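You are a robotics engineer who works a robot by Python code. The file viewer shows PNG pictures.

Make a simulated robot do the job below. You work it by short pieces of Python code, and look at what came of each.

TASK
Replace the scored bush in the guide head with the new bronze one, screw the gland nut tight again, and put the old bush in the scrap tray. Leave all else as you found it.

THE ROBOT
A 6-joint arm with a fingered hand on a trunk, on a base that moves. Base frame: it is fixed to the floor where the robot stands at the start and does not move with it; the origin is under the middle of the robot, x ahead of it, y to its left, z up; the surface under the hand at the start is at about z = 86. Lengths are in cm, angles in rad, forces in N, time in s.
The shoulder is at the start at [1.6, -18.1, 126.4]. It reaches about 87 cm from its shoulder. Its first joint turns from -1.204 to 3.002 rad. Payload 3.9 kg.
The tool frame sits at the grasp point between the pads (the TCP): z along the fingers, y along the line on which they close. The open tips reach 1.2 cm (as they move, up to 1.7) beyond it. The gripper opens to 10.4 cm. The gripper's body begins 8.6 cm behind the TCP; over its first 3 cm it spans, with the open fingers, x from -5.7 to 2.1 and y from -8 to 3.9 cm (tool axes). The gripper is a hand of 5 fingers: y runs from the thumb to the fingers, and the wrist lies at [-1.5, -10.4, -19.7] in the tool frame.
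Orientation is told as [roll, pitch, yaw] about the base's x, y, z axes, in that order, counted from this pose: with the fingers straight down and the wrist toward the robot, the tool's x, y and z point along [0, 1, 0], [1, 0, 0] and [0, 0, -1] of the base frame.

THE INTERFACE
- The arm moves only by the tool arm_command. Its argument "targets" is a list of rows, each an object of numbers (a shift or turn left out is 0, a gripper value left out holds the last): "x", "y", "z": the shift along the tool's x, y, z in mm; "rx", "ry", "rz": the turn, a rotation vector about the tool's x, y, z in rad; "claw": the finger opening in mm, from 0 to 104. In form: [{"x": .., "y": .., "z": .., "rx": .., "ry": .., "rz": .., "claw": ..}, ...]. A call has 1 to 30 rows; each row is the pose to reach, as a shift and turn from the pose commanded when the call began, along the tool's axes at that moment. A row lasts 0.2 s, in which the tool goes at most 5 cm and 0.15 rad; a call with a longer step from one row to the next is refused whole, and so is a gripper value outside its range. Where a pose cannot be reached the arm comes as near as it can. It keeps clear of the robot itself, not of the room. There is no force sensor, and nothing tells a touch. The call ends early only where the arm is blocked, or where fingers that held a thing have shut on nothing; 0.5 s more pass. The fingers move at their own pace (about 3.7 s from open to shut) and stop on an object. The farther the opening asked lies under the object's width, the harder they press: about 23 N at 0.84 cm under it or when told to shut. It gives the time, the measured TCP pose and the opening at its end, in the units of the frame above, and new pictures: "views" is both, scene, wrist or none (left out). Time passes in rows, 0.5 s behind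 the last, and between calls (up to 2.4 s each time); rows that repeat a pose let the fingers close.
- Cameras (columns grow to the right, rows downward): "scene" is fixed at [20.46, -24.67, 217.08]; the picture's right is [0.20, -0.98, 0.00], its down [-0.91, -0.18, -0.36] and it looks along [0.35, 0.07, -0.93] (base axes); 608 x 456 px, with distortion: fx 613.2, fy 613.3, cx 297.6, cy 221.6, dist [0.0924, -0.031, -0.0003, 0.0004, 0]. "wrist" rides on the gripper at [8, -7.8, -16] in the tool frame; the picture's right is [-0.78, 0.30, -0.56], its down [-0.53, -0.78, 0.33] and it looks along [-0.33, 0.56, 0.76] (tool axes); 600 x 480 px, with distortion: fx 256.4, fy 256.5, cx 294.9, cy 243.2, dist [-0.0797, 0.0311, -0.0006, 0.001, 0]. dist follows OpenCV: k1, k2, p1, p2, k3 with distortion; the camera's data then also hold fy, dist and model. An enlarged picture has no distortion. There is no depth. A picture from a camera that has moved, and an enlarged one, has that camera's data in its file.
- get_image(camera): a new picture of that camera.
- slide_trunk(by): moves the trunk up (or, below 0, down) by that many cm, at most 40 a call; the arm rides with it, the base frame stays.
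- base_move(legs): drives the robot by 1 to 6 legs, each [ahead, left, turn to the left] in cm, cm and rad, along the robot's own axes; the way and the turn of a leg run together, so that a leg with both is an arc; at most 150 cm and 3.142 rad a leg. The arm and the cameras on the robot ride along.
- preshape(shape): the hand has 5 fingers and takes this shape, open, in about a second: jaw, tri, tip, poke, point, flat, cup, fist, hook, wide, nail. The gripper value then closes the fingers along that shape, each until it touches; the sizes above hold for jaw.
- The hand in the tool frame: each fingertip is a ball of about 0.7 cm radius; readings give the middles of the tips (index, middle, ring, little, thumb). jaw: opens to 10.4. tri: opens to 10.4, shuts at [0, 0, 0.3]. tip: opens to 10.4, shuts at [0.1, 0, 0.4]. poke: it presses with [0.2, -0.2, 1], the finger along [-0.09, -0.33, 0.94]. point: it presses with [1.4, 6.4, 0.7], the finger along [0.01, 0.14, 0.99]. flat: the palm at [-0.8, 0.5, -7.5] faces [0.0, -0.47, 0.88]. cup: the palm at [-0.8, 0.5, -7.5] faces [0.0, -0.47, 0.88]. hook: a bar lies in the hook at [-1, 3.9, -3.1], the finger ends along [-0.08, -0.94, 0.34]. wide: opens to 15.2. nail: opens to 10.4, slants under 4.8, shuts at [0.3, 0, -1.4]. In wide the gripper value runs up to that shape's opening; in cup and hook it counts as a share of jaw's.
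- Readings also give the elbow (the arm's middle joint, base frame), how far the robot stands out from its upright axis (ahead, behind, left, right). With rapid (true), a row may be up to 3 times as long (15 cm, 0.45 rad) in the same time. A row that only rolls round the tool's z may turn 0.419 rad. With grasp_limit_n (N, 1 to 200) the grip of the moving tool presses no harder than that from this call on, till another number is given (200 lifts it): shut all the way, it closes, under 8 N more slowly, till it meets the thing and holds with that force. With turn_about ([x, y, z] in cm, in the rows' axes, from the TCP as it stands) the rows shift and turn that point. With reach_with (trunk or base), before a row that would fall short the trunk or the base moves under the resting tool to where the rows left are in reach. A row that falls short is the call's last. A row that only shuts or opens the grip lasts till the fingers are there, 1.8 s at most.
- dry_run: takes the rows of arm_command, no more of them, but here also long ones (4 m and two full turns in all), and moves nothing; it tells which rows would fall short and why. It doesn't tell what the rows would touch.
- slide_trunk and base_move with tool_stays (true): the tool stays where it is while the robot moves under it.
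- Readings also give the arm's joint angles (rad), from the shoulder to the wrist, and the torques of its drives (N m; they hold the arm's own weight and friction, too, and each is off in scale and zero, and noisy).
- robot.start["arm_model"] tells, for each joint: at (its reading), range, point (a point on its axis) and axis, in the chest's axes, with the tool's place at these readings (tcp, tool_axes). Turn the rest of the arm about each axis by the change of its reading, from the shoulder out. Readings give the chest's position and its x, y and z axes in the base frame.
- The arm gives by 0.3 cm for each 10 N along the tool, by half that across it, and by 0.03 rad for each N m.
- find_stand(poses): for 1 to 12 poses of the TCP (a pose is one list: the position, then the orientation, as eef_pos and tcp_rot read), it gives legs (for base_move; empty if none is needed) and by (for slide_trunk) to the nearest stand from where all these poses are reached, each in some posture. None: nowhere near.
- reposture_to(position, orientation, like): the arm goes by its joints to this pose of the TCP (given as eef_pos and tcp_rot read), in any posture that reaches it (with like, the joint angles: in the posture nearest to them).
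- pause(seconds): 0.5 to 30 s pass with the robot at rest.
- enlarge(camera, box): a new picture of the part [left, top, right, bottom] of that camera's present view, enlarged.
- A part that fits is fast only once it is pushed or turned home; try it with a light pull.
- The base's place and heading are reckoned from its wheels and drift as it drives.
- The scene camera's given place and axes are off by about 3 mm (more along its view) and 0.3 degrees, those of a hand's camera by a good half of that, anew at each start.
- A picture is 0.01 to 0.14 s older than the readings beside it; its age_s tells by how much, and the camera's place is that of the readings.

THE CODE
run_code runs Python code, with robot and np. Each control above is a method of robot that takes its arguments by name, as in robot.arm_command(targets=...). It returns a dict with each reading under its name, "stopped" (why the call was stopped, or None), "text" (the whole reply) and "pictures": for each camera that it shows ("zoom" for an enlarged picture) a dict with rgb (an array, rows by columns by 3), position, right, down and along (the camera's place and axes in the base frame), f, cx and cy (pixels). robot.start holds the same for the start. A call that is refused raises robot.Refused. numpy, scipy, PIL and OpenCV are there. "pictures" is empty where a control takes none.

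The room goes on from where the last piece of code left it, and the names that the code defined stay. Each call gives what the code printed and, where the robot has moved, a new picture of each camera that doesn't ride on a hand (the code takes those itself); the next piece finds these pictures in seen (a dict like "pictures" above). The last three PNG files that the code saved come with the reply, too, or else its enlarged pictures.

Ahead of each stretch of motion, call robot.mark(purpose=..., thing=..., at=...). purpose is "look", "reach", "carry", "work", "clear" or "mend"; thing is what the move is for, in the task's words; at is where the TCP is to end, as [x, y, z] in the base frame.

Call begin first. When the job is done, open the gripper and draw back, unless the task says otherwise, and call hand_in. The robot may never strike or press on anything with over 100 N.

Request:
begin()

```text
The code runs in /workdir/runs/start0.
clock: 0.0
eef_pos: [52.58, -30.97, 106.79]
tcp_rot: [0.002, 0.001, -0.001]
gripper_width: 10.36
shape: jaw
fingertips: [[0.61, 5.78, 0.32], [-1.15, 5.86, 0.42], [-2.81, 5.88, 0.01], [-4.28, 5.66, -1.91], [0.02, -6.01, 0.2]]
joint angles: [0.648, 0.326, 0.0, 1.95, 0.344, -1.908, 0.124]
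joint torques: [17.85, 2.69, -0.65, 6.1, -0.32, 0.68, -0.11]
elbow: [22.51, -28.73, 102.74]
trunk travel left (down, up): [-36.7, 9.0]
robot x, y, heading: [-0.09, 0.16, -0.0]
stands out: [60.2, 28.4, 28.4, 37.2]
chest position: [-2.37, -0.27, 126.45]
chest axes: [[0.9997, 0.0001, -0.024], [0.0, 1.0, 0.0027], [0.024, -0.0027, 0.9997]]
at 0 s; pictures: scene
```

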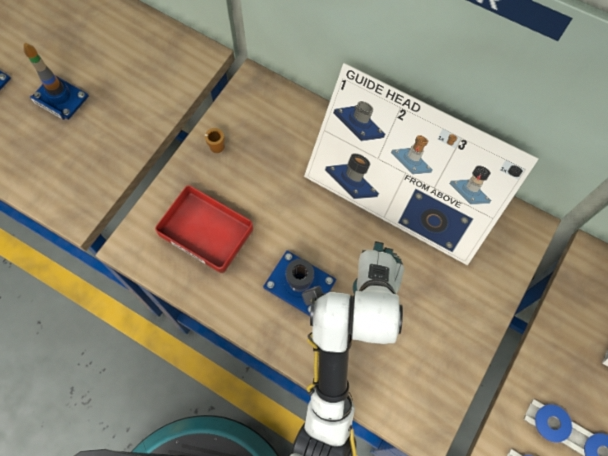

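```python
print(robot.start.keys())
print(robot.start['arm_model'])
for k,v in robot.start['pictures'].items():
    print(k,{a:b for a,b in v.items() if a!='rgb'})
from PIL import Image
def save(p,name):
    Image.fromarray(p['rgb']).save(name)
r=robot.enlarge(camera='scene',box=[295,55,545,275]); save(r['pictures']['zoom'],'a.png'); print({a:b for a,b in r['pictures']['zoom'].items() if a!='rgb'}, r['pictures']['zoom']['rgb'].shape)
r=robot.enlarge(camera='scene',box=[250,235,350,325]); save(r['pictures']['zoom'],'b.png')
r=robot.enlarge(camera='scene',box=[175,105,255,175]); save(r['pictures']['zoom'],'c.png')
```

```text
dict_keys(['stopped', 'text', 'clock', 'eef_pos', 'tcp_rot', 'gripper_width', 'shape', 'fingertips', 'joint angles', 'joint torques', 'elbow', 'trunk travel left (down, up)', 'robot x, y, heading', 'stands out', 'chest position', 'chest axes', 'pictures', 'arm_model'])
{'at': [0.64769, 0.32568, 0.0, 1.94953, 0.34453, -1.90817, 0.12444], 'range': [[-1.15192, 2.96706], [-0.40143, 2.56563], [0.0, 0.0], [0.03491, 2.51327], [-2.86234, 2.86234], [-2.00713, 2.00713], [-3.00197, 3.00197]], 'point': [[3.83, -10.82, 0.13], [3.83, -17.79, 0.15], [9.52, -20.99, -7.33], [25.16, -28.44, -22.99], [32.76, -28.16, -16.27], [44.25, -31.8, 1.55], [47.66, -31.82, -2.76]], 'axis': [[-0.0001, -1.0, 0.0027], [-0.7966, -0.0016, -0.6044], [0.0, 0.0, 0.0], [-0.1935, -0.9467, 0.2575], [0.5284, 0.1206, 0.8404], [0.0971, -0.992, 0.0812], [0.621, -0.0034, -0.7838]], 'slides': [False, False, False, False, False, False, False], 'tcp': [55.17, -30.39, -17.92], 'tool_axes': [[0.0001, 1.0, -0.0042], [0.9997, 0.0, 0.0243], [0.0243, -0.0042, -0.9997]]}
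scene {'position': array([ 20.46, -24.67, 217.08]), 'right': array([ 0.1979, -0.9802,  0.    ]), 'down': array([-0.9147, -0.1847, -0.3595]), 'along': array([ 0.3524,  0.0711, -0.9332]), 'f': 613.2, 'cx': 297.6, 'cy': 221.6, 'fy': 613.3, 'dist': array([ 0.0924, -0.031 , -0.0003,  0.0004,  0.    ]), 'model': 'radial', 'age_s': 0.035}
wrist {'position': array([ 44.92, -23.06, 122.81]), 'right': array([ 0.295 , -0.7775,  0.5555]), 'down': array([-0.7777, -0.5332, -0.3332]), 'along': array([ 0.5552, -0.3336, -0.7619]), 'f': 256.4, 'cx': 294.9, 'cy': 243.2, 'fy': 256.5, 'dist': array([-0.0797,  0.0311, -0.0006,  0.001 ,  0.    ]), 'model': 'radial', 'age_s': 0.054}
{'position': array([ 20.46, -24.67, 217.08]), 'right': array([ 0.1979, -0.9802,  0.    ]), 'down': array([-0.9147, -0.1847, -0.3595]), 'along': array([ 0.3524,  0.0711, -0.9332]), 'f': 1273.5, 'cx': 53.4, 'cy': 343.4, 'age_s': 0.035} (454, 608, 3)
at 0 s; pictures: a.png, b.png, c.png
```

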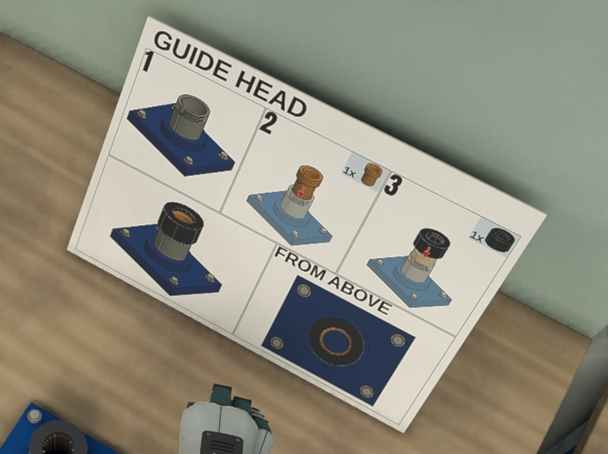

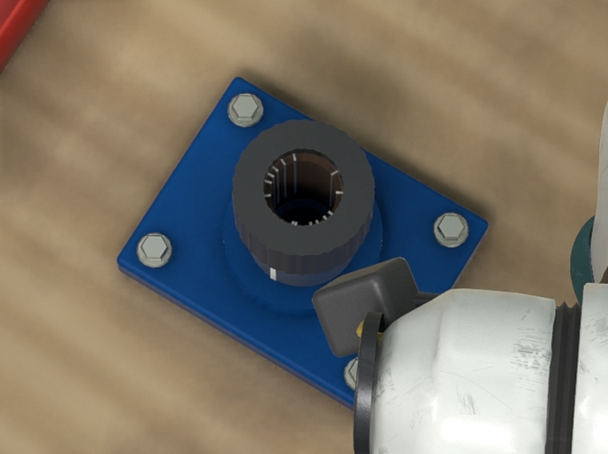

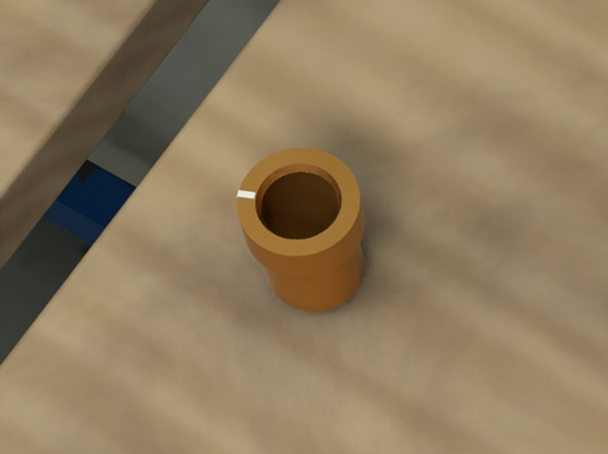

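```python
r=robot.enlarge(camera='scene',box=[325,85,425,160]); save(r['pictures']['zoom'],'a.png')
r=robot.enlarge(camera='scene',box=[380,115,470,185]); save(r['pictures']['zoom'],'b.png')
r=robot.get_image(camera='wrist'); p=r['pictures']['wrist']; Image.fromarray(p['rgb']).resize((1200,960),Image.LANCZOS).save('c.png')
```

```text
at 0 s; pictures: a.png, b.png, c.png
```

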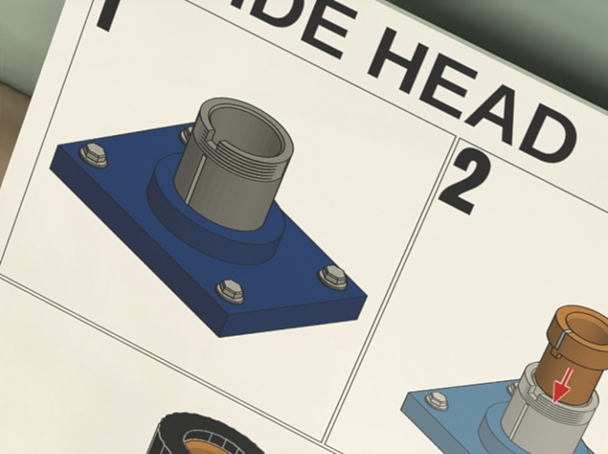

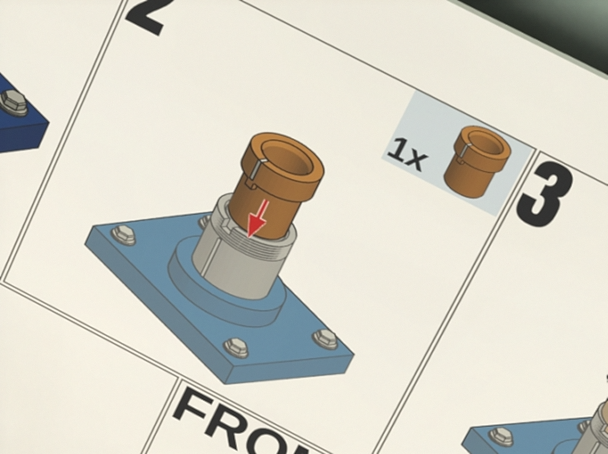

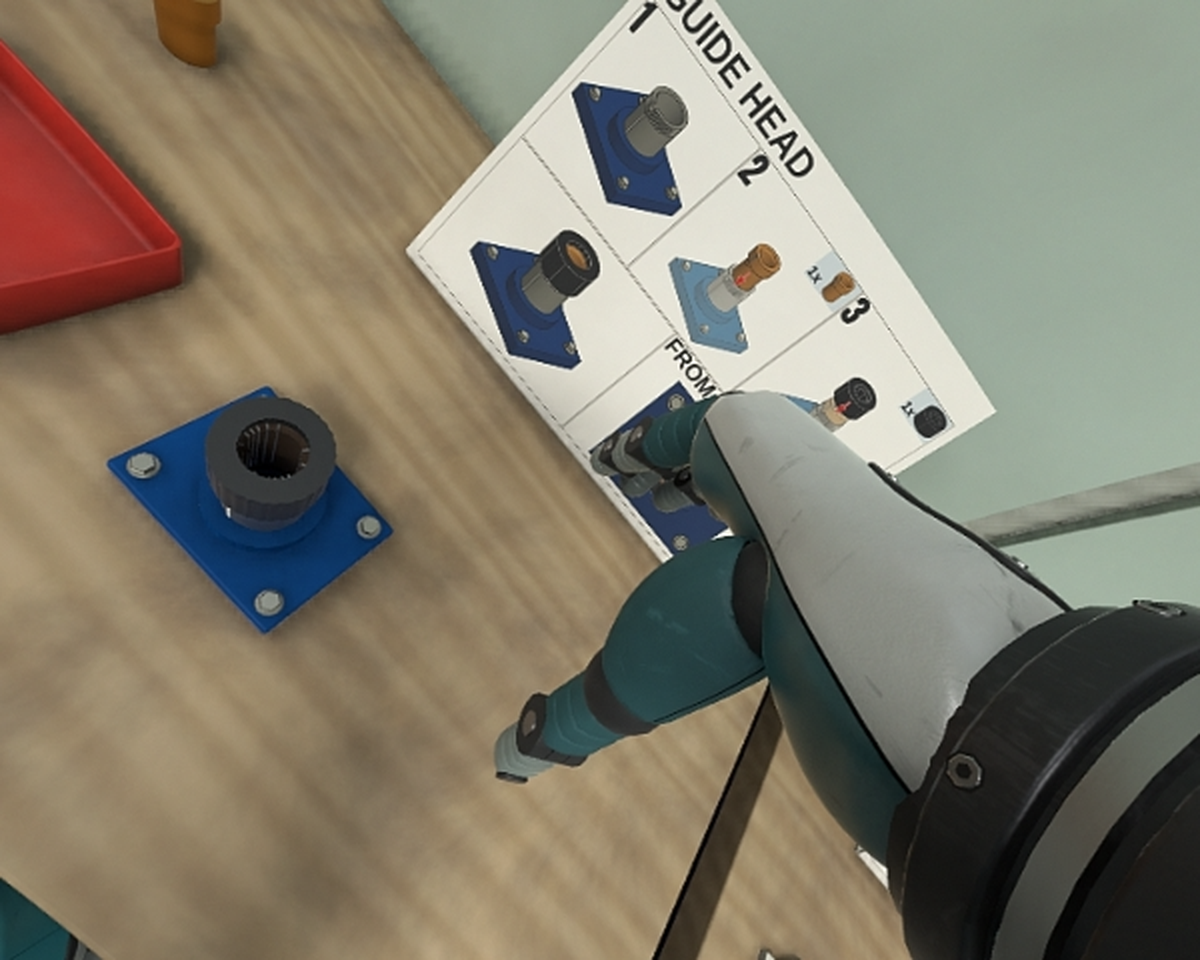

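```python
r=robot.enlarge(camera='scene',box=[440,145,535,215]); save(r['pictures']['zoom'],'a.png')
r=robot.enlarge(camera='scene',box=[390,180,485,255]); save(r['pictures']['zoom'],'b.png')
r=robot.enlarge(camera='scene',box=[310,140,400,210]); save(r['pictures']['zoom'],'c.png')
```

```text
at 0 s; pictures: a.png, b.png, c.png
```

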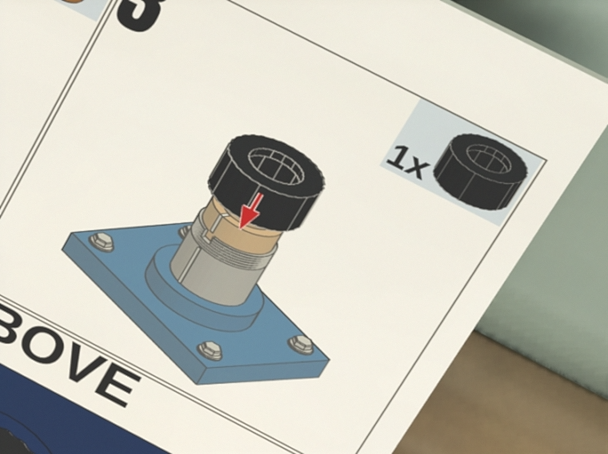

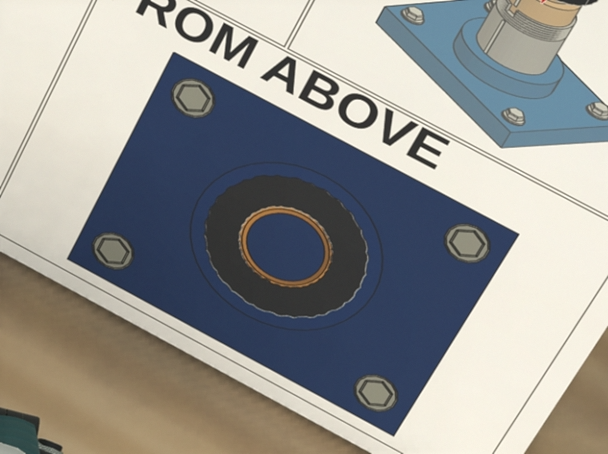

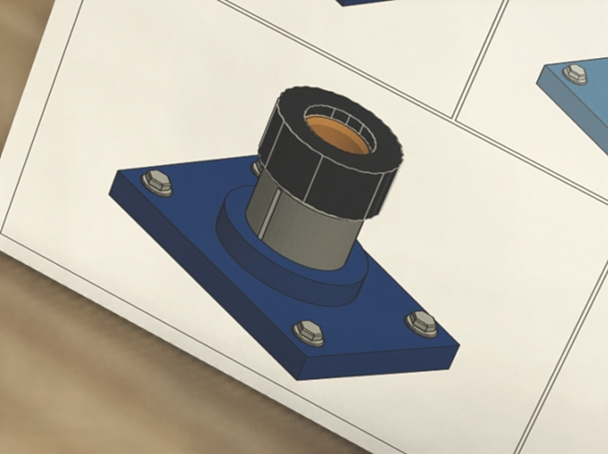

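```python
import cv2
from scipy.spatial.transform import Rotation as Rot
from scipy.optimize import least_squares
def zoom(cam,box,name=None,scale=1):
    r=robot.enlarge(camera=cam,box=box); p=r['pictures']['zoom']
    if name:
        im=Image.fromarray(p['rgb'])
        if scale!=1: im=im.resize((int(im.width*scale),int(im.height*scale)),Image.LANCZOS)
        im.save(name)
    return p
def ray(p,u,v):
    fy=p.get('fy',p['f'])
    if 'dist' in p and p['dist'] is not None:
        K=np.array([[p['f'],0,p['cx']],[0,fy,p['cy']],[0,0,1]])
        x,y=cv2.undistortPoints(np.array([[[u,v]]],float),K,np.array(p['dist'],float))[0,0]
    else:
        x=(u-p['cx'])/p['f'];y=(v-p['cy'])/fy
    d=np.array(p['right'])*x+np.array(p['down'])*y+np.array(p['along'])
    return np.array(p['position'],float),d/np.linalg.norm(d)
def onz(p,u,v,z):
    o,d=ray(p,u,v); return o+d*(z-o[2])/d[2]
def proj(p,X):
    X=np.atleast_2d(X)-np.array(p['position'])
    x=X@np.array(p['right']);y=X@np.array(p['down']);z=X@np.array(p['along'])
    x=x/z;y=y/z
    if 'dist' in p and p['dist'] is not None:
        k1,k2,p1,p2,k3=p['dist'];r2=x*x+y*y
        s=1+k1*r2+k2*r2**2+k3*r2**3
        x,y=x*s+2*p1*x*y+p2*(r2+2*x*x), y*s+p1*(r2+2*y*y)+2*p2*x*y
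    return np.stack([x*p['f']+p['cx'],y*p.get('fy',p['f'])+p['cy']],-1)
def tri(obs):
    A=np.zeros((3,3));b=np.zeros(3)
    rs=[ray(*o) for o in obs]
    for o,d in rs:
        M=np.eye(3)-np.outer(d,d);A+=M;b+=M@o
    X=np.linalg.solve(A,b)
    return X,[float(np.linalg.norm(np.cross(X-o,d))) for o,d in rs]
S1=zoom('scene',[250,235,350,325],'a.png',2)
W1=zoom('wrist',[45,180,205,325],'b.png',2)
W2=zoom('wrist',[50,0,150,80],'c.png',1)
for p in (S1,W1,W2): print({a:b for a,b in p.items() if a!='rgb'},p['rgb'].shape)
```

```text
{'position': array([ 20.46, -24.67, 217.08]), 'right': array([ 0.1979, -0.9802,  0.    ]), 'down': array([-0.9147, -0.1847, -0.3595]), 'along': array([ 0.3524,  0.0711, -0.9332]), 'f': 3105.0, 'cx': 291.7, 'cy': -67.9, 'age_s': 0.035} (454, 608, 3)
{'position': array([ 44.92, -23.06, 122.81]), 'right': array([ 0.295 , -0.7775,  0.5555]), 'down': array([-0.7777, -0.5332, -0.3332]), 'along': array([ 0.5552, -0.3336, -0.7619]), 'f': 802.2, 'cx': 855.5, 'cy': 207.9, 'age_s': 0.054} (479, 600, 3)
{'position': array([ 44.92, -23.06, 122.81]), 'right': array([ 0.295 , -0.7775,  0.5555]), 'down': array([-0.7777, -0.5332, -0.3332]), 'along': array([ 0.5552, -0.3336, -0.7619]), 'f': 1438.4, 'cx': 1451.1, 'cy': 1435.6, 'age_s': 0.054} (479, 600, 3)
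at 0 s; pictures: a.png, b.png, c.png
```

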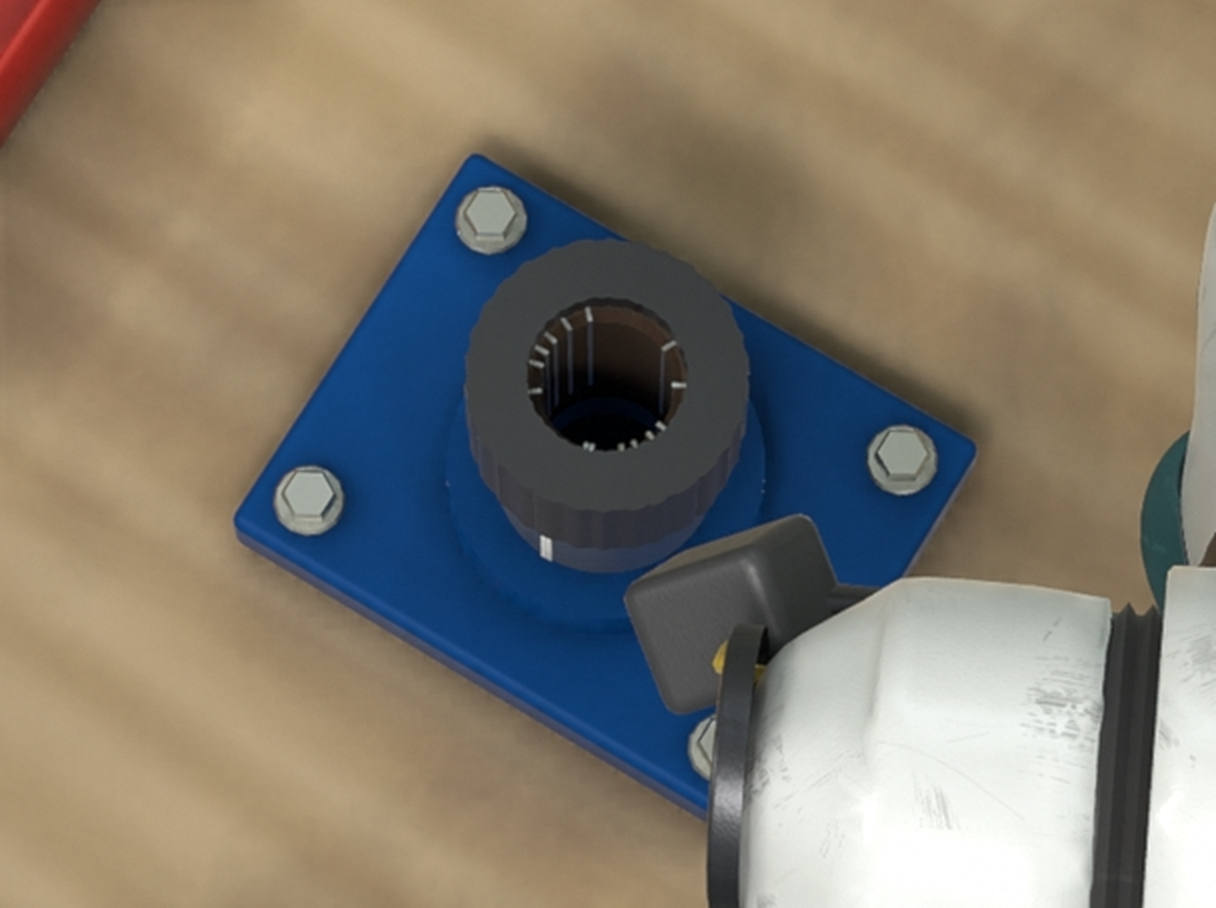

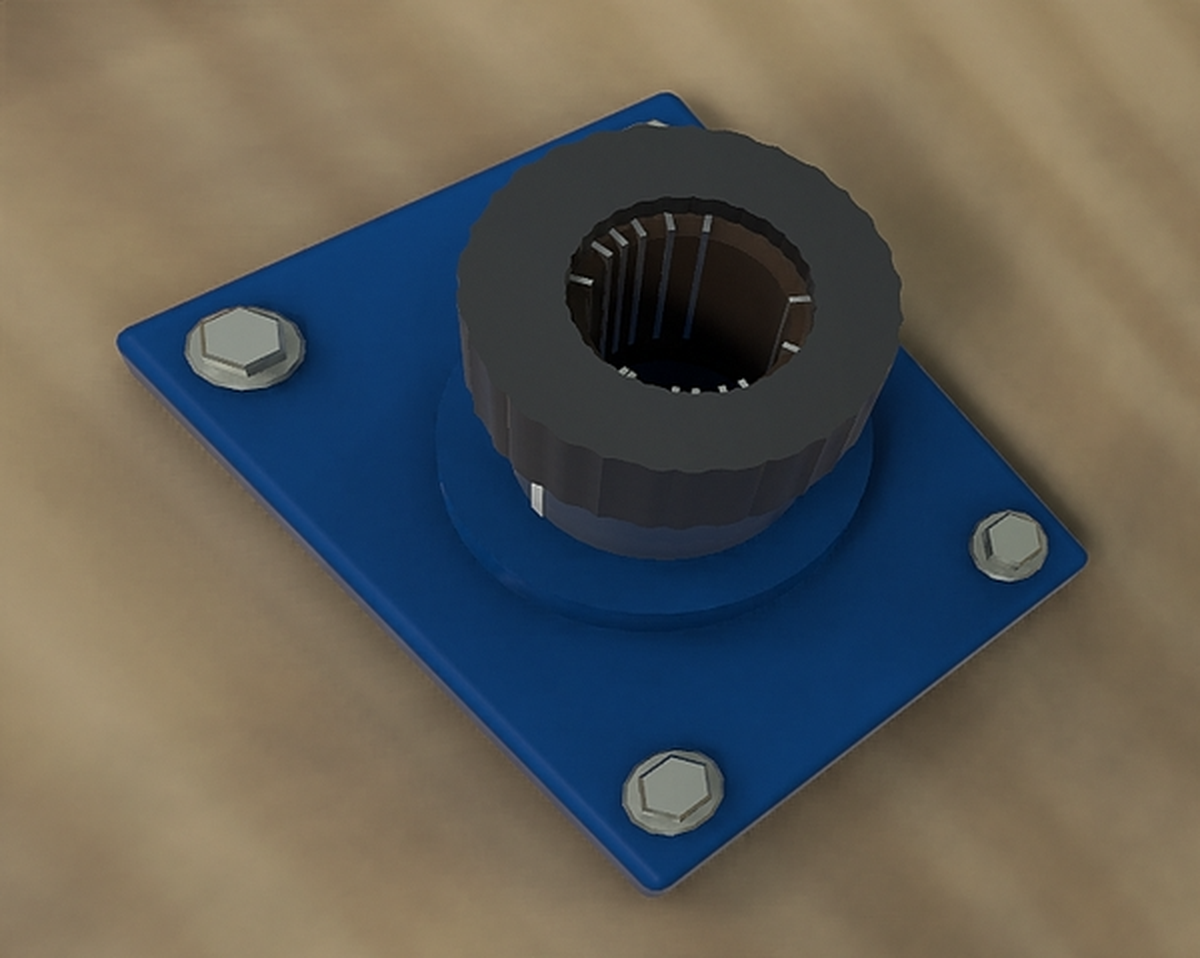

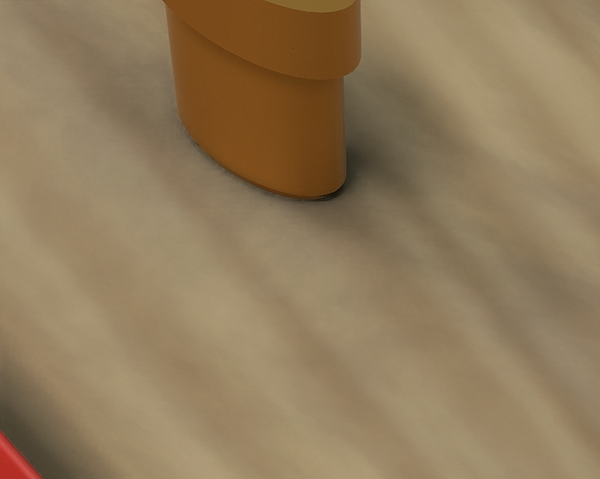

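```python
def h(u,v,s=2): return ((u+.5)/s-.5,(v+.5)/s-.5)
pairs={'boltL':((308,494),(242,338)),'boltR':((902,454),(1014,540)),'cornerL':((235,522),(118,341)),'cornerR':((977,447),(1089,556)),'cornerT':((474,153),(669,91)),
'nutc':((607,375),(690,294)),'lineb':((546,560),(538,515)),'sc1':((589,314),(708,223)),'sc2':((670,346),(799,299)),'sc3':((535,391),(581,281))}
for k,(a,b) in pairs.items():
    print(k,*tri([(S1,*h(*a)),(W1,*h(*b))]))
def circ(c,r,z,n=90):
    t=np.linspace(0,2*np.pi,n,endpoint=False)
    return np.stack([c[0]+r*np.cos(t),c[1]+r*np.sin(t),z+0*t],-1)
def fitc(p,pts,z):
    P=np.array([onz(p,u,v,z)[:2] for u,v in pts])
    A=np.c_[2*P,np.ones(len(P))];s=np.linalg.lstsq(A,(P**2).sum(1),rcond=None)[0]
    r=np.sqrt(s[2]+s[0]**2+s[1]**2)
    return s[:2].round(3),round(r,3),round(np.std(np.linalg.norm(P-s[:2],axis=1)),3)
sp=[h(*a) for a in [(607,239),(749,378),(607,511),(466,378),(507,279),(708,280),(708,470),(506,470)]]
wp=[h(*a) for a in [(670,125),(902,305),(690,471),(457,285),(520,169),(845,189),(828,434),(555,440)]]
for z in (92,93,93.5,94,94.5,95): print(z,fitc(S1,sp,z),fitc(W1,wp,z))
```

```text
boltL [ 53.79809553 -11.92741589  88.28731496] [0.00959148930187386, 0.009591489301872544]
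boltR [ 56.86497842 -24.23978636  89.33825757] [0.016020752384109008, 0.016020752384116006]
cornerL [ 53.05870793 -10.44748255  87.5076867 ] [0.014315004399689291, 0.01431500439967474]
cornerR [ 57.56741905 -25.7446513   88.62696188] [0.03144169611941279, 0.03144169611940455]
cornerT [ 62.11652497 -13.82071184  87.97543088] [0.009901053373616329, 0.00990105337363047]
nutc [ 55.41595873 -18.09300618  96.00005206] [0.004068502178117169, 0.004068502178107406]
lineb [ 53.33545872 -17.2175476   88.47117839] [0.007578342879367771, 0.007578342879360815]
sc1 [ 56.83550326 -17.46325701  95.32109169] [0.02998571618452589, 0.02998571618452752]
sc2 [ 56.43832567 -19.217334    95.47175946] [0.016583267842404294, 0.016583267842403774]
sc3 [ 55.05318804 -16.68466265  95.15939615] [0.014400473523050537, 0.014400473523039093]
92 (array([ 56.599, -17.878]), np.float64(2.956), np.float64(0.005)) (array([ 57.025, -17.395]), np.float64(3.314), np.float64(0.026))
93 (array([ 56.31 , -17.933]), np.float64(2.933), np.float64(0.005)) (array([ 56.632, -17.578]), np.float64(3.206), np.float64(0.026))
93.5 (array([ 56.166, -17.96 ]), np.float64(2.921), np.float64(0.005)) (array([ 56.436, -17.67 ]), np.float64(3.153), np.float64(0.025))
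94 (array([ 56.021, -17.987]), np.float64(2.909), np.float64(0.005)) (array([ 56.24 , -17.762]), np.float64(3.099), np.float64(0.025))
94.5 (array([ 55.877, -18.014]), np.float64(2.897), np.float64(0.005)) (array([ 56.043, -17.854]), np.float64(3.045), np.float64(0.024))
95 (array([ 55.732, -18.041]), np.float64(2.886), np.float64(0.005)) (array([ 55.847, -17.946]), np.float64(2.991), np.float64(0.024))
at 0 s; pictures: none, as the robot has not moved
```

```python
for z in (86.5,87,87.5,88,88.5):
    out=[]
    for p,i in ((S1,0),(W1,1)):
        L,R,T=[onz(p,*h(*pairs[k][i]),z) for k in ('cornerL','cornerR','cornerT')]
        bl,br=[onz(p,*h(*pairs[k][i]),z) for k in ('boltL','boltR')]
        out.append((np.linalg.norm(L-R).round(2),np.linalg.norm(L-T).round(2),np.linalg.norm(T-R).round(2),np.linalg.norm(bl-br).round(2),((L+R)/2)[:2].round(2),np.degrees(np.arctan2(*(T-L)[1::-1])).round(1)))
    print(z,out)
S0=robot.start['pictures']['scene'];W0=robot.start['pictures']['wrist']
# card, tray
for k,a,b in [('card BL',(304.5,177),(406,249)),('card TR',(538,158),(996,411)),('tray corner',(252,222),(180,240)),('bush base',(216.5,146),(190,50))]:
    print(k,tri([(S0,*a),(W0,*h(*b))]))
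for k,a,z in [('card BL',(304.5,177),86),('card BR',(468,264),86),('card TL',(343,63),107),('card TR',(538,158),107),('tray',(188,185),89.5),('tray',(253,222),89.5),('tray',(222,270),89.5),('tray',(156,229),89.5),('table',(96,256),86),('table',(247,59),86),('table',(560,219),86),('table',(447,455),86),('table',(300,398),86)]:
    print(k,onz(S0,*a,z).round(1))
S2=zoom('scene',[185,112,245,168],'a.png',2)
S3=zoom('scene',[145,170,265,280],'b.png',1.5)
```

```text
86.5 [(np.float64(16.19), np.float64(9.85), np.float64(12.88), np.float64(12.93), array([ 55.74, -18.06]), np.float64(-19.9)), (np.float64(16.6), np.float64(10.14), np.float64(13.23), np.float64(13.49), array([ 55.83, -17.99]), np.float64(-19.3))]
87 [(np.float64(16.13), np.float64(9.81), np.float64(12.83), np.float64(12.88), array([ 55.61, -18.09]), np.float64(-19.9)), (np.float64(16.37), np.float64(10.01), np.float64(13.05), np.float64(13.31), array([ 55.68, -18.06]), np.float64(-19.3))]
87.5 [(np.float64(16.07), np.float64(9.77), np.float64(12.78), np.float64(12.83), array([ 55.47, -18.11]), np.float64(-19.9)), (np.float64(16.14), np.float64(9.87), np.float64(12.87), np.float64(13.12), array([ 55.53, -18.13]), np.float64(-19.3))]
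88 [(np.float64(16.0), np.float64(9.73), np.float64(12.73), np.float64(12.78), array([ 55.34, -18.14]), np.float64(-19.9)), (np.float64(15.91), np.float64(9.73), np.float64(12.68), np.float64(12.94), array([ 55.38, -18.2 ]), np.float64(-19.3))]
88.5 [(np.float64(15.94), np.float64(9.7), np.float64(12.68), np.float64(12.73), array([ 55.2 , -18.16]), np.float64(-19.9)), (np.float64(15.69), np.float64(9.59), np.float64(12.5), np.float64(12.75), array([ 55.23, -18.27]), np.float64(-19.3))]
card BL (array([ 80.59431018, -14.09875805,  87.49529487]), [0.07474438167213125, 0.07474438167212451])
card TR (array([ 81.2183253 , -58.29183866, 112.76799003]), [0.02624404129948088, 0.026244041299485616])
tray corner (array([66.09062994, -5.19298169, 90.70951799]), [0.00651156959464218, 0.006511569594653583])
bush base (array([85.08085569,  8.17644112, 86.14747442]), [0.010392313259293318, 0.010392313259292645])
card BL [ 81.3 -14.   86. ]
card BR [ 67.6 -53.7  86. ]
card TL [ 99.3 -18.6 107. ]
card TR [ 84.6 -60.1 107. ]
tray [72.4 11.3 89.5]
tray [66.6 -5.2 89.5]
tray [54.4 -1.2 89.5]
tray [60.7 15.4 89.5]
table [53.1 27.6 86. ]
table [110.7   6.6  86. ]
table [ 82.3 -72.6  86. ]
table [ 27.5 -53.2  86. ]
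table [ 32.1 -22.8  86. ]
at 0 s; pictures: a.png, b.png
```

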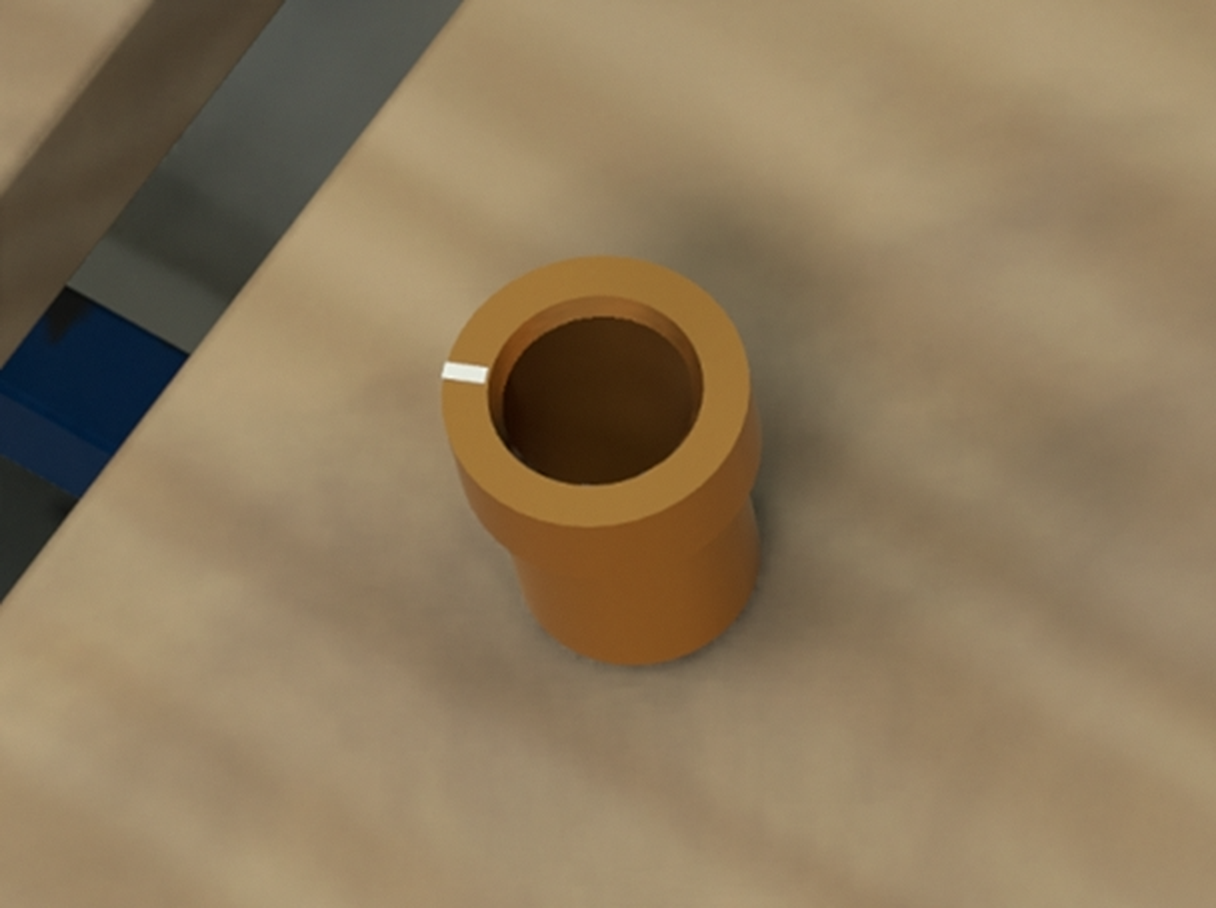

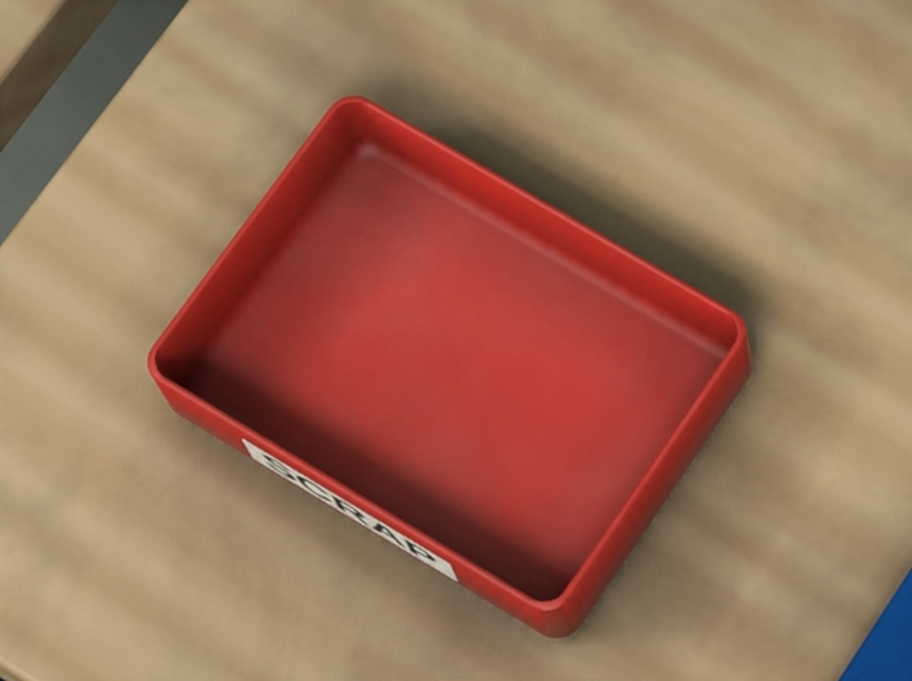

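```python
AM=robot.start['arm_model']
R0=np.array([[0,1,0],[1,0,0],[0,0,-1]],float).T
def Rof(rpy): return Rot.from_euler('xyz',rpy).as_matrix()@R0
def rpyof(R): return Rot.from_matrix(R@R0.T).as_euler('xyz')
q0=np.array(AM['at']);PT=np.array(AM['point']);AX=np.array(AM['axis']);RG=np.array(AM['range'])
act=[0,1,3,4,5,6]
def fk(q,full=False):
    R=np.eye(3);t=np.zeros(3);pts=[]
    for i in range(7):
        pts.append(R@PT[i]+t)
        if i==2: continue
        Ri=Rot.from_rotvec(AX[i]/np.linalg.norm(AX[i])*(q[i]-q0[i])).as_matrix()
        t=t+R@(PT[i]-Ri@PT[i]);R=R@Ri
    o=(R@np.array(AM['tcp'])+t,R@np.array(AM['tool_axes']).T)
    return o+(np.array(pts),) if full else o
CP=np.array(robot.start['chest position']);CA=np.array(robot.start['chest axes']).T
p,R=fk(q0);print(CP+CA@p,rpyof(CA@R))
def ik(P,R,qi,cp=CP,ca=CA):
    Pc=ca.T@(P-cp);Rc=ca.T@R
    def f(x):
        q=np.zeros(7);q[act]=x;p,r=fk(q)
        return np.r_[(p-Pc)/20,Rot.from_matrix(r@Rc.T).as_rotvec()]
    s=least_squares(f,np.clip(qi[act],RG[act,0]+1e-4,RG[act,1]-1e-4),bounds=(RG[act,0],RG[act,1]),max_nfev=30)
    q=np.zeros(7);q[act]=s.x
    return q,np.linalg.norm(s.fun)
N=np.array([55.39,-18.13,95.0])
for sg in (1,-1):
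    q=q0.copy()
    for y in np.arange(0,3.3,0.25)*sg:
        q,e=ik(N,Rof([0,0,y]),q)
        print(round(y,2),q.round(2),round(e,3),(CP+CA@fk(q,True)[2][3]).round(1))
        if e>0.02:break
bp=[h(*a) for a in [(602,256),(750,385),(590,527),(442,395),(490,296),(708,294),(700,487),(485,488)]]
for z in (91,91.5,92,92.5,93):
    c=fitc(S2,bp,z); m=onz(S2,*h(465,373),z)[:2]-c[0]
    print(z,c,np.degrees(np.arctan2(m[1],m[0])))
bb=[h(*a) for a in [(635,666),(560,641),(720,637),(756,580),(524,590)]]
for z in (86,86.5): print(fitc(S2,bb,z))
print(robot.find_stand(poses=[[85,8.2,92,0,0,0]])['text'])
print(robot.find_stand(poses=[[85,8.2,92,0,0,-0.4],[55.4,-18.1,95,0,0,-1],[55.4,-18.1,95,0,0,1.5],[55.4,-18.1,104,0,0,0.7]])['text'])
```

```text
[ 52.353369 -30.606099 107.129243] [-1.49975954e-03 -2.99912354e-04  1.78201421e-05]
0.0 [ 0.5  -0.15  0.    1.75 -0.15 -1.58 -0.03] 0.0 [ 19.2 -13.1  98.8]
0.25 [ 0.51 -0.07  0.    1.76  0.08 -1.62 -0.21] 0.0 [ 19.7 -15.9  98.8]
0.5 [ 0.54  0.02  0.    1.74  0.31 -1.67 -0.38] 0.0 [ 20.5 -18.6  99.2]
0.75 [ 0.58  0.08  0.    1.68  0.51 -1.72 -0.56] 0.0 [ 21.6 -20.8 100.1]
1.0 [ 0.64  0.12  0.    1.59  0.67 -1.79 -0.76] 0.0 [ 23.  -22.2 101.5]
1.25 [ 0.72  0.14  0.    1.47  0.78 -1.87 -0.98] 0.0 [ 24.8 -22.7 103.2]
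1.5 [ 0.81  0.13  0.    1.32  0.82 -1.97 -1.21] 0.0 [ 26.7 -22.5 105.3]
1.75 [ 0.9   0.12  0.    1.11  0.82 -2.01 -1.47] 0.072 [ 28.7 -22.  107.9]
-0.0 [ 0.5  -0.15  0.    1.75 -0.15 -1.58 -0.03] 0.0 [ 19.2 -13.1  98.8]
-0.25 [ 0.5  -0.22  0.    1.7  -0.37 -1.54  0.18] 0.0 [ 19.  -10.7  99.2]
-0.5 [ 0.52 -0.28  0.    1.63 -0.57 -1.53  0.41] 0.0 [19.2 -8.9 99.9]
-0.75 [ 0.55 -0.32  0.    1.53 -0.74 -1.56  0.66] 0.0 [ 19.8  -7.8 100.7]
-1.0 [ 0.59 -0.33  0.    1.42 -0.86 -1.63  0.91] 0.0 [ 20.9  -7.3 101.8]
-1.25 [ 0.66 -0.33  0.    1.29 -0.92 -1.73  1.17] 0.0 [ 22.4  -7.3 103.1]
-1.5 [ 0.74 -0.32  0.    1.15 -0.93 -1.85  1.43] 0.0 [ 24.3  -7.7 104.7]
-1.75 [ 0.82 -0.3   0.    0.99 -0.87 -1.97  1.7 ] 0.0 [ 26.3  -8.3 106.6]
-2.0 [ 0.91 -0.28  0.    0.81 -0.79 -2.01  1.99] 0.081 [ 28.1  -8.9 108.8]
91 (array([85.09 ,  8.095]), np.float64(2.196), np.float64(0.01)) 92.96131344495936
91.5 (array([84.834,  7.965]), np.float64(2.188), np.float64(0.01)) 92.97040786985352
92 (array([84.578,  7.835]), np.float64(2.179), np.float64(0.01)) 92.97957424476343
92.5 (array([84.321,  7.705]), np.float64(2.17), np.float64(0.01)) 92.95848817676001
93 (array([84.065,  7.575]), np.float64(2.162), np.float64(0.01)) 92.9676803756006
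(array([85.034,  8.055]), np.float64(1.76), np.float64(0.009))
(array([84.788,  7.93 ]), np.float64(1.753), np.float64(0.009))
legs: [[15.0, 7.5, 0.0], [0.0, 0.0, 0.262]]
by: -20.0
legs: [[15.0, 22.5, 0.0]]
by: -30.0
at 0 s; pictures: scene
```

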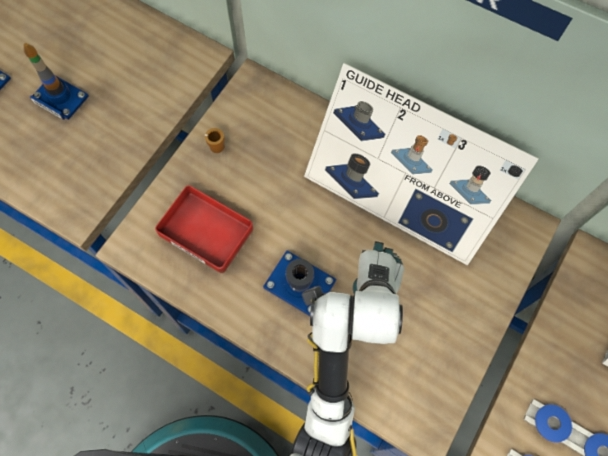

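```python
def chest(bx,by,hd,dz=0):
    Rz=Rot.from_euler('z',hd).as_matrix()
    return Rz@(CP-np.array([-0.09,0.16,0]))+np.array([bx,by,dz]),Rz@CA
def marg(q): 
    return min((q[act]-RG[act,0]).min(),(RG[act,1]-q[act]).min())
def yawrange(P,cp,ca,m=0.04):
    sh=cp+ca@PT[1]; y0=np.arctan2(P[1]-sh[1],P[0]-sh[0])
    qs,e=ik(P,Rof([0,0,y0]),np.array([.5,0,0,1.7,0,-1.6,0]),cp,ca)
    if e>1e-3: return (0,0)
    out=[]
    for sg in(-1,1):
        q=qs;last=y0
        for y in y0+np.arange(0.1,3.3,0.1)*sg:
            q,e=ik(P,Rof([0,0,y]),q,cp,ca)
            if e>1e-3 or marg(q)<m:break
            last=y
        out.append(round(last,2))
    return tuple(float(o) for o in out)
import time;t0=time.time()
B=np.array([84.8,7.95,90.8])
for st in [(10,0,0.5),(12,6,0.4),(13,10,0.3),(14,12,0.45),(12,8,0.7),(15,16,0.2),(16,20,0.3),(15,22,0)]:
    for dz in (0,8):
        cp,ca=chest(*st,dz)
        print(st,dz,'n',round(st[0]*.94-st[1]*.342,1),'nut',yawrange(N,cp,ca),'nut+7',yawrange(N+[0,0,7],cp,ca),'bush',yawrange(B,cp,ca),'bush+9',yawrange(B+[0,0,9],cp,ca))
print(time.time()-t0)
zoom('scene',[60,220,360,456],'a.png',1.5)
```

```text
(10, 0, 0.5) 0 n 9.4 nut (0, 0) nut+7 (0, 0) bush (-0.56, 1.04) bush+9 (-0.76, 1.14)
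(10, 0, 0.5) 8 n 9.4 nut (-1.08, 0.02) nut+7 (0, 0) bush (-0.16, 0.64) bush+9 (-0.56, 1.04)
(12, 6, 0.4) 0 n 9.2 nut (0, 0) nut+7 (0, 0) bush (-0.83, 1.17) bush+9 (-1.03, 1.27)
(12, 6, 0.4) 8 n 9.2 nut (-1.12, -0.22) nut+7 (0, 0) bush (-0.53, 0.87) bush+9 (-0.83, 1.17)
(13, 10, 0.3) 0 n 8.8 nut (0, 0) nut+7 (0, 0) bush (-0.87, 1.13) bush+9 (-1.07, 1.33)
(13, 10, 0.3) 8 n 8.8 nut (-1.3, -0.2) nut+7 (0, 0) bush (-0.57, 0.83) bush+9 (-0.87, 1.13)
(14, 12, 0.45) 0 n 9.1 nut (0, 0) nut+7 (0, 0) bush (-1.31, 1.49) bush+9 (-1.51, 1.59)
(14, 12, 0.45) 8 n 9.1 nut (0, 0) nut+7 (0, 0) bush (-1.01, 1.19) bush+9 (-1.31, 1.49)
(12, 8, 0.7) 0 n 8.5 nut (0, 0) nut+7 (0, 0) bush (-1.39, 1.61) bush+9 (-1.59, 1.81)
(12, 8, 0.7) 8 n 8.5 nut (0, 0) nut+7 (0, 0) bush (-1.19, 1.41) bush+9 (-1.39, 1.71)
(15, 16, 0.2) 0 n 8.6 nut (0, 0) nut+7 (0, 0) bush (-1.05, 1.15) bush+9 (-1.25, 1.35)
(15, 16, 0.2) 8 n 8.6 nut (-1.34, -0.44) nut+7 (0, 0) bush (-0.85, 0.95) bush+9 (-1.15, 1.15)
(16, 20, 0.3) 0 n 8.2 nut (0, 0) nut+7 (0, 0) bush (-1.42, 1.38) bush+9 (-1.62, 1.58)
(16, 20, 0.3) 8 n 8.2 nut (0, 0) nut+7 (0, 0) bush (-1.22, 1.18) bush+9 (-1.52, 1.48)
(15, 22, 0) 0 n 6.6 nut (-1.21, -0.31) nut+7 (0, 0) bush (-0.84, 0.76) bush+9 (-1.04, 0.96)
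(15, 22, 0) 8 n 6.6 nut (-1.71, 1.69) nut+7 (-1.31, -0.31) bush (-0.44, 0.46) bush+9 (-0.84, 0.76)
7.103019714355469
at 0 s; pictures: a.png
```

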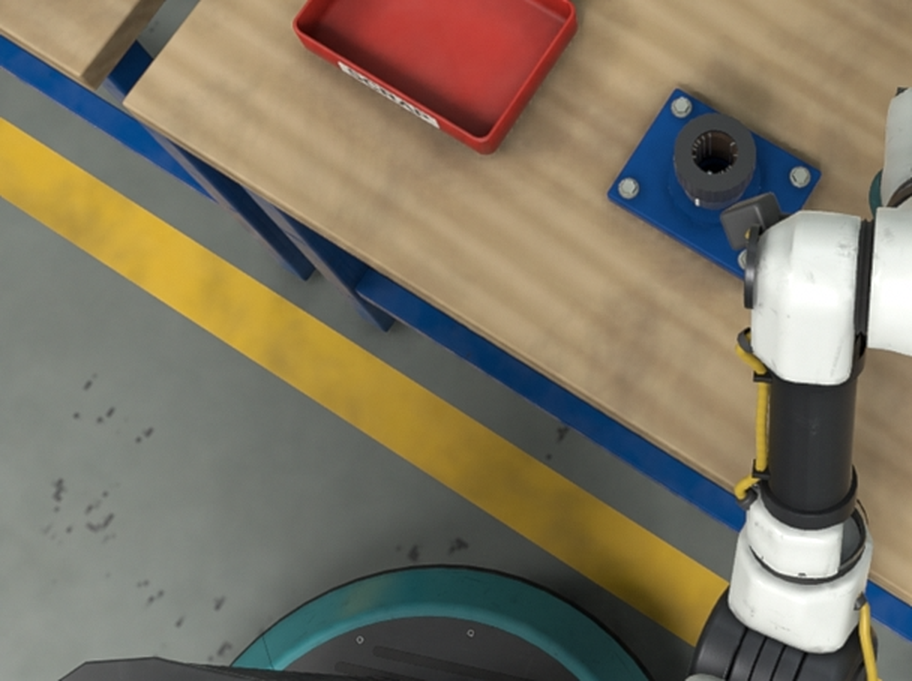

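```python
for st in [(16,26,-0.05),(17,30,-0.1),(19,34,-0.2),(21,37,-0.35),(18,34,0),(22,42,-0.3),(16,32,0.1)]:
    for dz in (4,8):
        cp,ca=chest(*st,dz)
        print(st,dz,'n',round(st[0]*.94-st[1]*.342,1),'nut',yawrange(N,cp,ca),'nut+7',yawrange(N+[0,0,7],cp,ca),'bush',yawrange(B,cp,ca),'bush+9',yawrange(B+[0,0,9],cp,ca),'tray',yawrange(np.array([64,4,92.]),cp,ca),yawrange(np.array([63,0,99.]),cp,ca))
```

```text
(16, 26, -0.05) 4 n 6.1 nut (-1.59, 1.61) nut+7 (-1.09, -0.49) bush (-0.8, 0.6) bush+9 (-1.1, 0.8) tray (-1.88, 1.52) (-1.57, 1.33)
(16, 26, -0.05) 8 n 6.1 nut (-1.79, 1.61) nut+7 (-1.39, -0.29) bush (-0.6, 0.4) bush+9 (-1.0, 0.8) tray (-2.08, 1.62) (-1.77, 1.43)
(17, 30, -0.1) 4 n 5.7 nut (-1.76, 1.44) nut+7 (-1.26, -0.56) bush (-0.86, 0.54) bush+9 (-1.16, 0.74) tray (-1.96, 1.44) (-1.65, 1.25)
(17, 30, -0.1) 8 n 5.7 nut (-1.96, 1.54) nut+7 (-1.56, -0.16) bush (-0.66, 0.34) bush+9 (-1.06, 0.74) tray (-2.06, 1.64) (-1.85, 1.35)
(19, 34, -0.2) 4 n 6.2 nut (-2.02, 1.28) nut+7 (-1.52, 1.18) bush (-0.92, 0.48) bush+9 (-1.12, 0.68) tray (-2.05, 1.35) (-1.83, 1.17)
(19, 34, -0.2) 8 n 6.2 nut (-2.22, 1.38) nut+7 (-1.82, 1.28) bush (-0.62, 0.28) bush+9 (-1.02, 0.58) tray (-2.25, 1.55) (-1.93, 1.27)
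(21, 37, -0.35) 4 n 7.1 nut (-2.36, 1.24) nut+7 (-1.96, 0.94) bush (-0.76, 0.24) bush+9 (-0.66, 0.54) tray (-0.81, 1.29) (-1.99, 1.01)
(21, 37, -0.35) 8 n 7.1 nut (-3.06, 1.34) nut+7 (-2.16, 1.04) bush (-0.36, -0.16) bush+9 (-0.96, 0.44) tray (-1.11, 1.49) (-2.09, 1.11)
(18, 34, 0) 4 n 5.3 nut (0, 0) nut+7 (0, 0) bush (-1.22, 0.78) bush+9 (-1.42, 0.98) tray (-1.76, 1.64) (-1.45, 1.55)
(18, 34, 0) 8 n 5.3 nut (-1.96, -0.76) nut+7 (0, 0) bush (-1.02, 0.58) bush+9 (-1.32, 0.88) tray (-1.96, 1.74) (-1.65, 1.55)
(22, 42, -0.3) 4 n 6.3 nut (-2.55, 1.05) nut+7 (-2.05, 0.95) bush (-0.94, 0.26) bush+9 (-1.24, 0.56) tray (-2.21, 1.29) (-1.89, 1.11)
(22, 42, -0.3) 8 n 6.3 nut (-2.85, 0.95) nut+7 (-2.25, 1.15) bush (-0.74, 0.06) bush+9 (-1.14, 0.46) tray (-2.41, 1.49) (-2.09, 1.21)
(16, 32, 0.1) 4 n 4.1 nut (0, 0) nut+7 (0, 0) bush (-1.19, 0.81) bush+9 (-1.39, 1.01) tray (-1.62, 1.68) (-1.21, 1.69)
(16, 32, 0.1) 8 n 4.1 nut (0, 0) nut+7 (0, 0) bush (-0.99, 0.61) bush+9 (-1.29, 0.91) tray (-1.82, 1.78) (-1.51, 1.69)
at 0 s; pictures: none, as the robot has not moved
```

```python
for st in [(16,34,0),(16.5,36,0),(17,38,0),(17.5,40,0),(18,42,0)]:
    for dz in (6,8):
        cp,ca=chest(*st,dz)
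        print(st,dz,'nut',yawrange(N,cp,ca),'nut+7',yawrange(N+[0,0,7],cp,ca),'bush',yawrange(B,cp,ca),'bush+9',yawrange(B+[0,0,9],cp,ca),'tray',yawrange(np.array([64,4,92.]),cp,ca),yawrange(np.array([63,0,99.]),cp,ca))
cp,ca=chest(17.5,39,0,7)
for sg in (1,-1):
    q=np.array([.5,0.4,0,1.7,0,-1.6,0])
    for y in -0.75+np.arange(0,3.3,0.25)*sg:
        q,e=ik(N,Rof([0,0,y]),q,cp,ca)
        print(round(y,2),q.round(2),round(e,3),(cp+ca@fk(q,True)[2][3]).round(1))
        if e>0.02:break
print(ik(B,Rof([0,0,-0.6]),q0,cp,ca))
```

```text
(16, 34, 0) 6 nut (-1.83, -0.63) nut+7 (0, 0) bush (-0.92, 0.48) bush+9 (-1.22, 0.78) tray (-1.95, 1.65) (-1.63, 1.47)
(16, 34, 0) 8 nut (-2.03, -0.43) nut+7 (0, 0) bush (-0.82, 0.38) bush+9 (-1.12, 0.68) tray (-2.05, 1.75) (-1.63, 1.57)
(16.5, 36, 0) 6 nut (-1.97, -0.77) nut+7 (0, 0) bush (-0.95, 0.45) bush+9 (-1.25, 0.75) tray (-1.89, 1.61) (-1.58, 1.52)
(16.5, 36, 0) 8 nut (-2.07, -0.57) nut+7 (0, 0) bush (-0.85, 0.35) bush+9 (-1.15, 0.65) tray (-1.99, 1.71) (-1.68, 1.52)
(17, 38, 0) 6 nut (0, 0) nut+7 (0, 0) bush (-0.98, 0.42) bush+9 (-1.28, 0.72) tray (-1.93, 1.67) (-1.52, 1.48)
(17, 38, 0) 8 nut (-2.2, -0.7) nut+7 (0, 0) bush (-0.88, 0.32) bush+9 (-1.28, 0.72) tray (-2.03, 1.67) (-1.72, 1.58)
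(17.5, 40, 0) 6 nut (0, 0) nut+7 (0, 0) bush (-1.01, 0.39) bush+9 (-1.31, 0.69) tray (-1.88, 1.62) (-1.56, 1.54)
(17.5, 40, 0) 8 nut (-2.23, -0.73) nut+7 (0, 0) bush (-0.91, 0.29) bush+9 (-1.31, 0.69) tray (-2.08, 1.72) (-1.66, 1.54)
(18, 42, 0) 6 nut (0, 0) nut+7 (0, 0) bush (-1.04, 0.36) bush+9 (-1.34, 0.66) tray (-1.92, 1.68) (-1.6, 1.5)
(18, 42, 0) 8 nut (-2.46, -0.86) nut+7 (0, 0) bush (-0.94, 0.36) bush+9 (-1.34, 0.66) tray (-2.02, 1.68) (-1.7, 1.5)
-0.75 [-0.57  1.41  0.    1.79  0.5  -0.82  1.49] 0.019 [ 18.5 -11.9 127.3]
-0.5 [-0.59  1.44  0.    1.73  0.6  -0.63  1.22] 0.066 [ 18.9 -12.  128.1]
-0.75 [-0.57  1.41  0.    1.79  0.5  -0.82  1.49] 0.019 [ 18.5 -11.9 127.3]
-1.0 [-0.29  1.12  0.    1.8   0.41 -1.19  1.4 ] 0.0 [ 17.5  -8.9 118.7]
-1.25 [-0.1   0.92  0.    1.75  0.28 -1.45  1.43] 0.0 [ 19.6  -5.6 113.3]
-1.5 [ 0.05  0.79  0.    1.66  0.15 -1.64  1.51] 0.0 [ 22.8  -2.7 110.3]
-1.75 [ 0.18  0.69  0.    1.55  0.04 -1.79  1.61] 0.0 [ 26.1  -0.4 108.9]
-2.0 [ 0.31  0.63  0.    1.42 -0.03 -1.9   1.75] 0.0 [ 29.4   1.3 108.6]
-2.25 [ 0.42  0.59  0.    1.27 -0.07 -1.99  1.91] 0.0 [ 32.5   2.3 109.3]
-2.5 [ 0.57  0.56  0.    1.04 -0.1  -2.01  2.07] 0.059 [ 36.1   3.3 111. ]
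(array([ 0.84700828,  0.04233501,  0.        ,  0.67643064, -0.3724728 ,
       -0.97427609,  0.70439759]), np.float64(1.4866079558864443e-10))
at 0 s; pictures: none, as the robot has not moved
```

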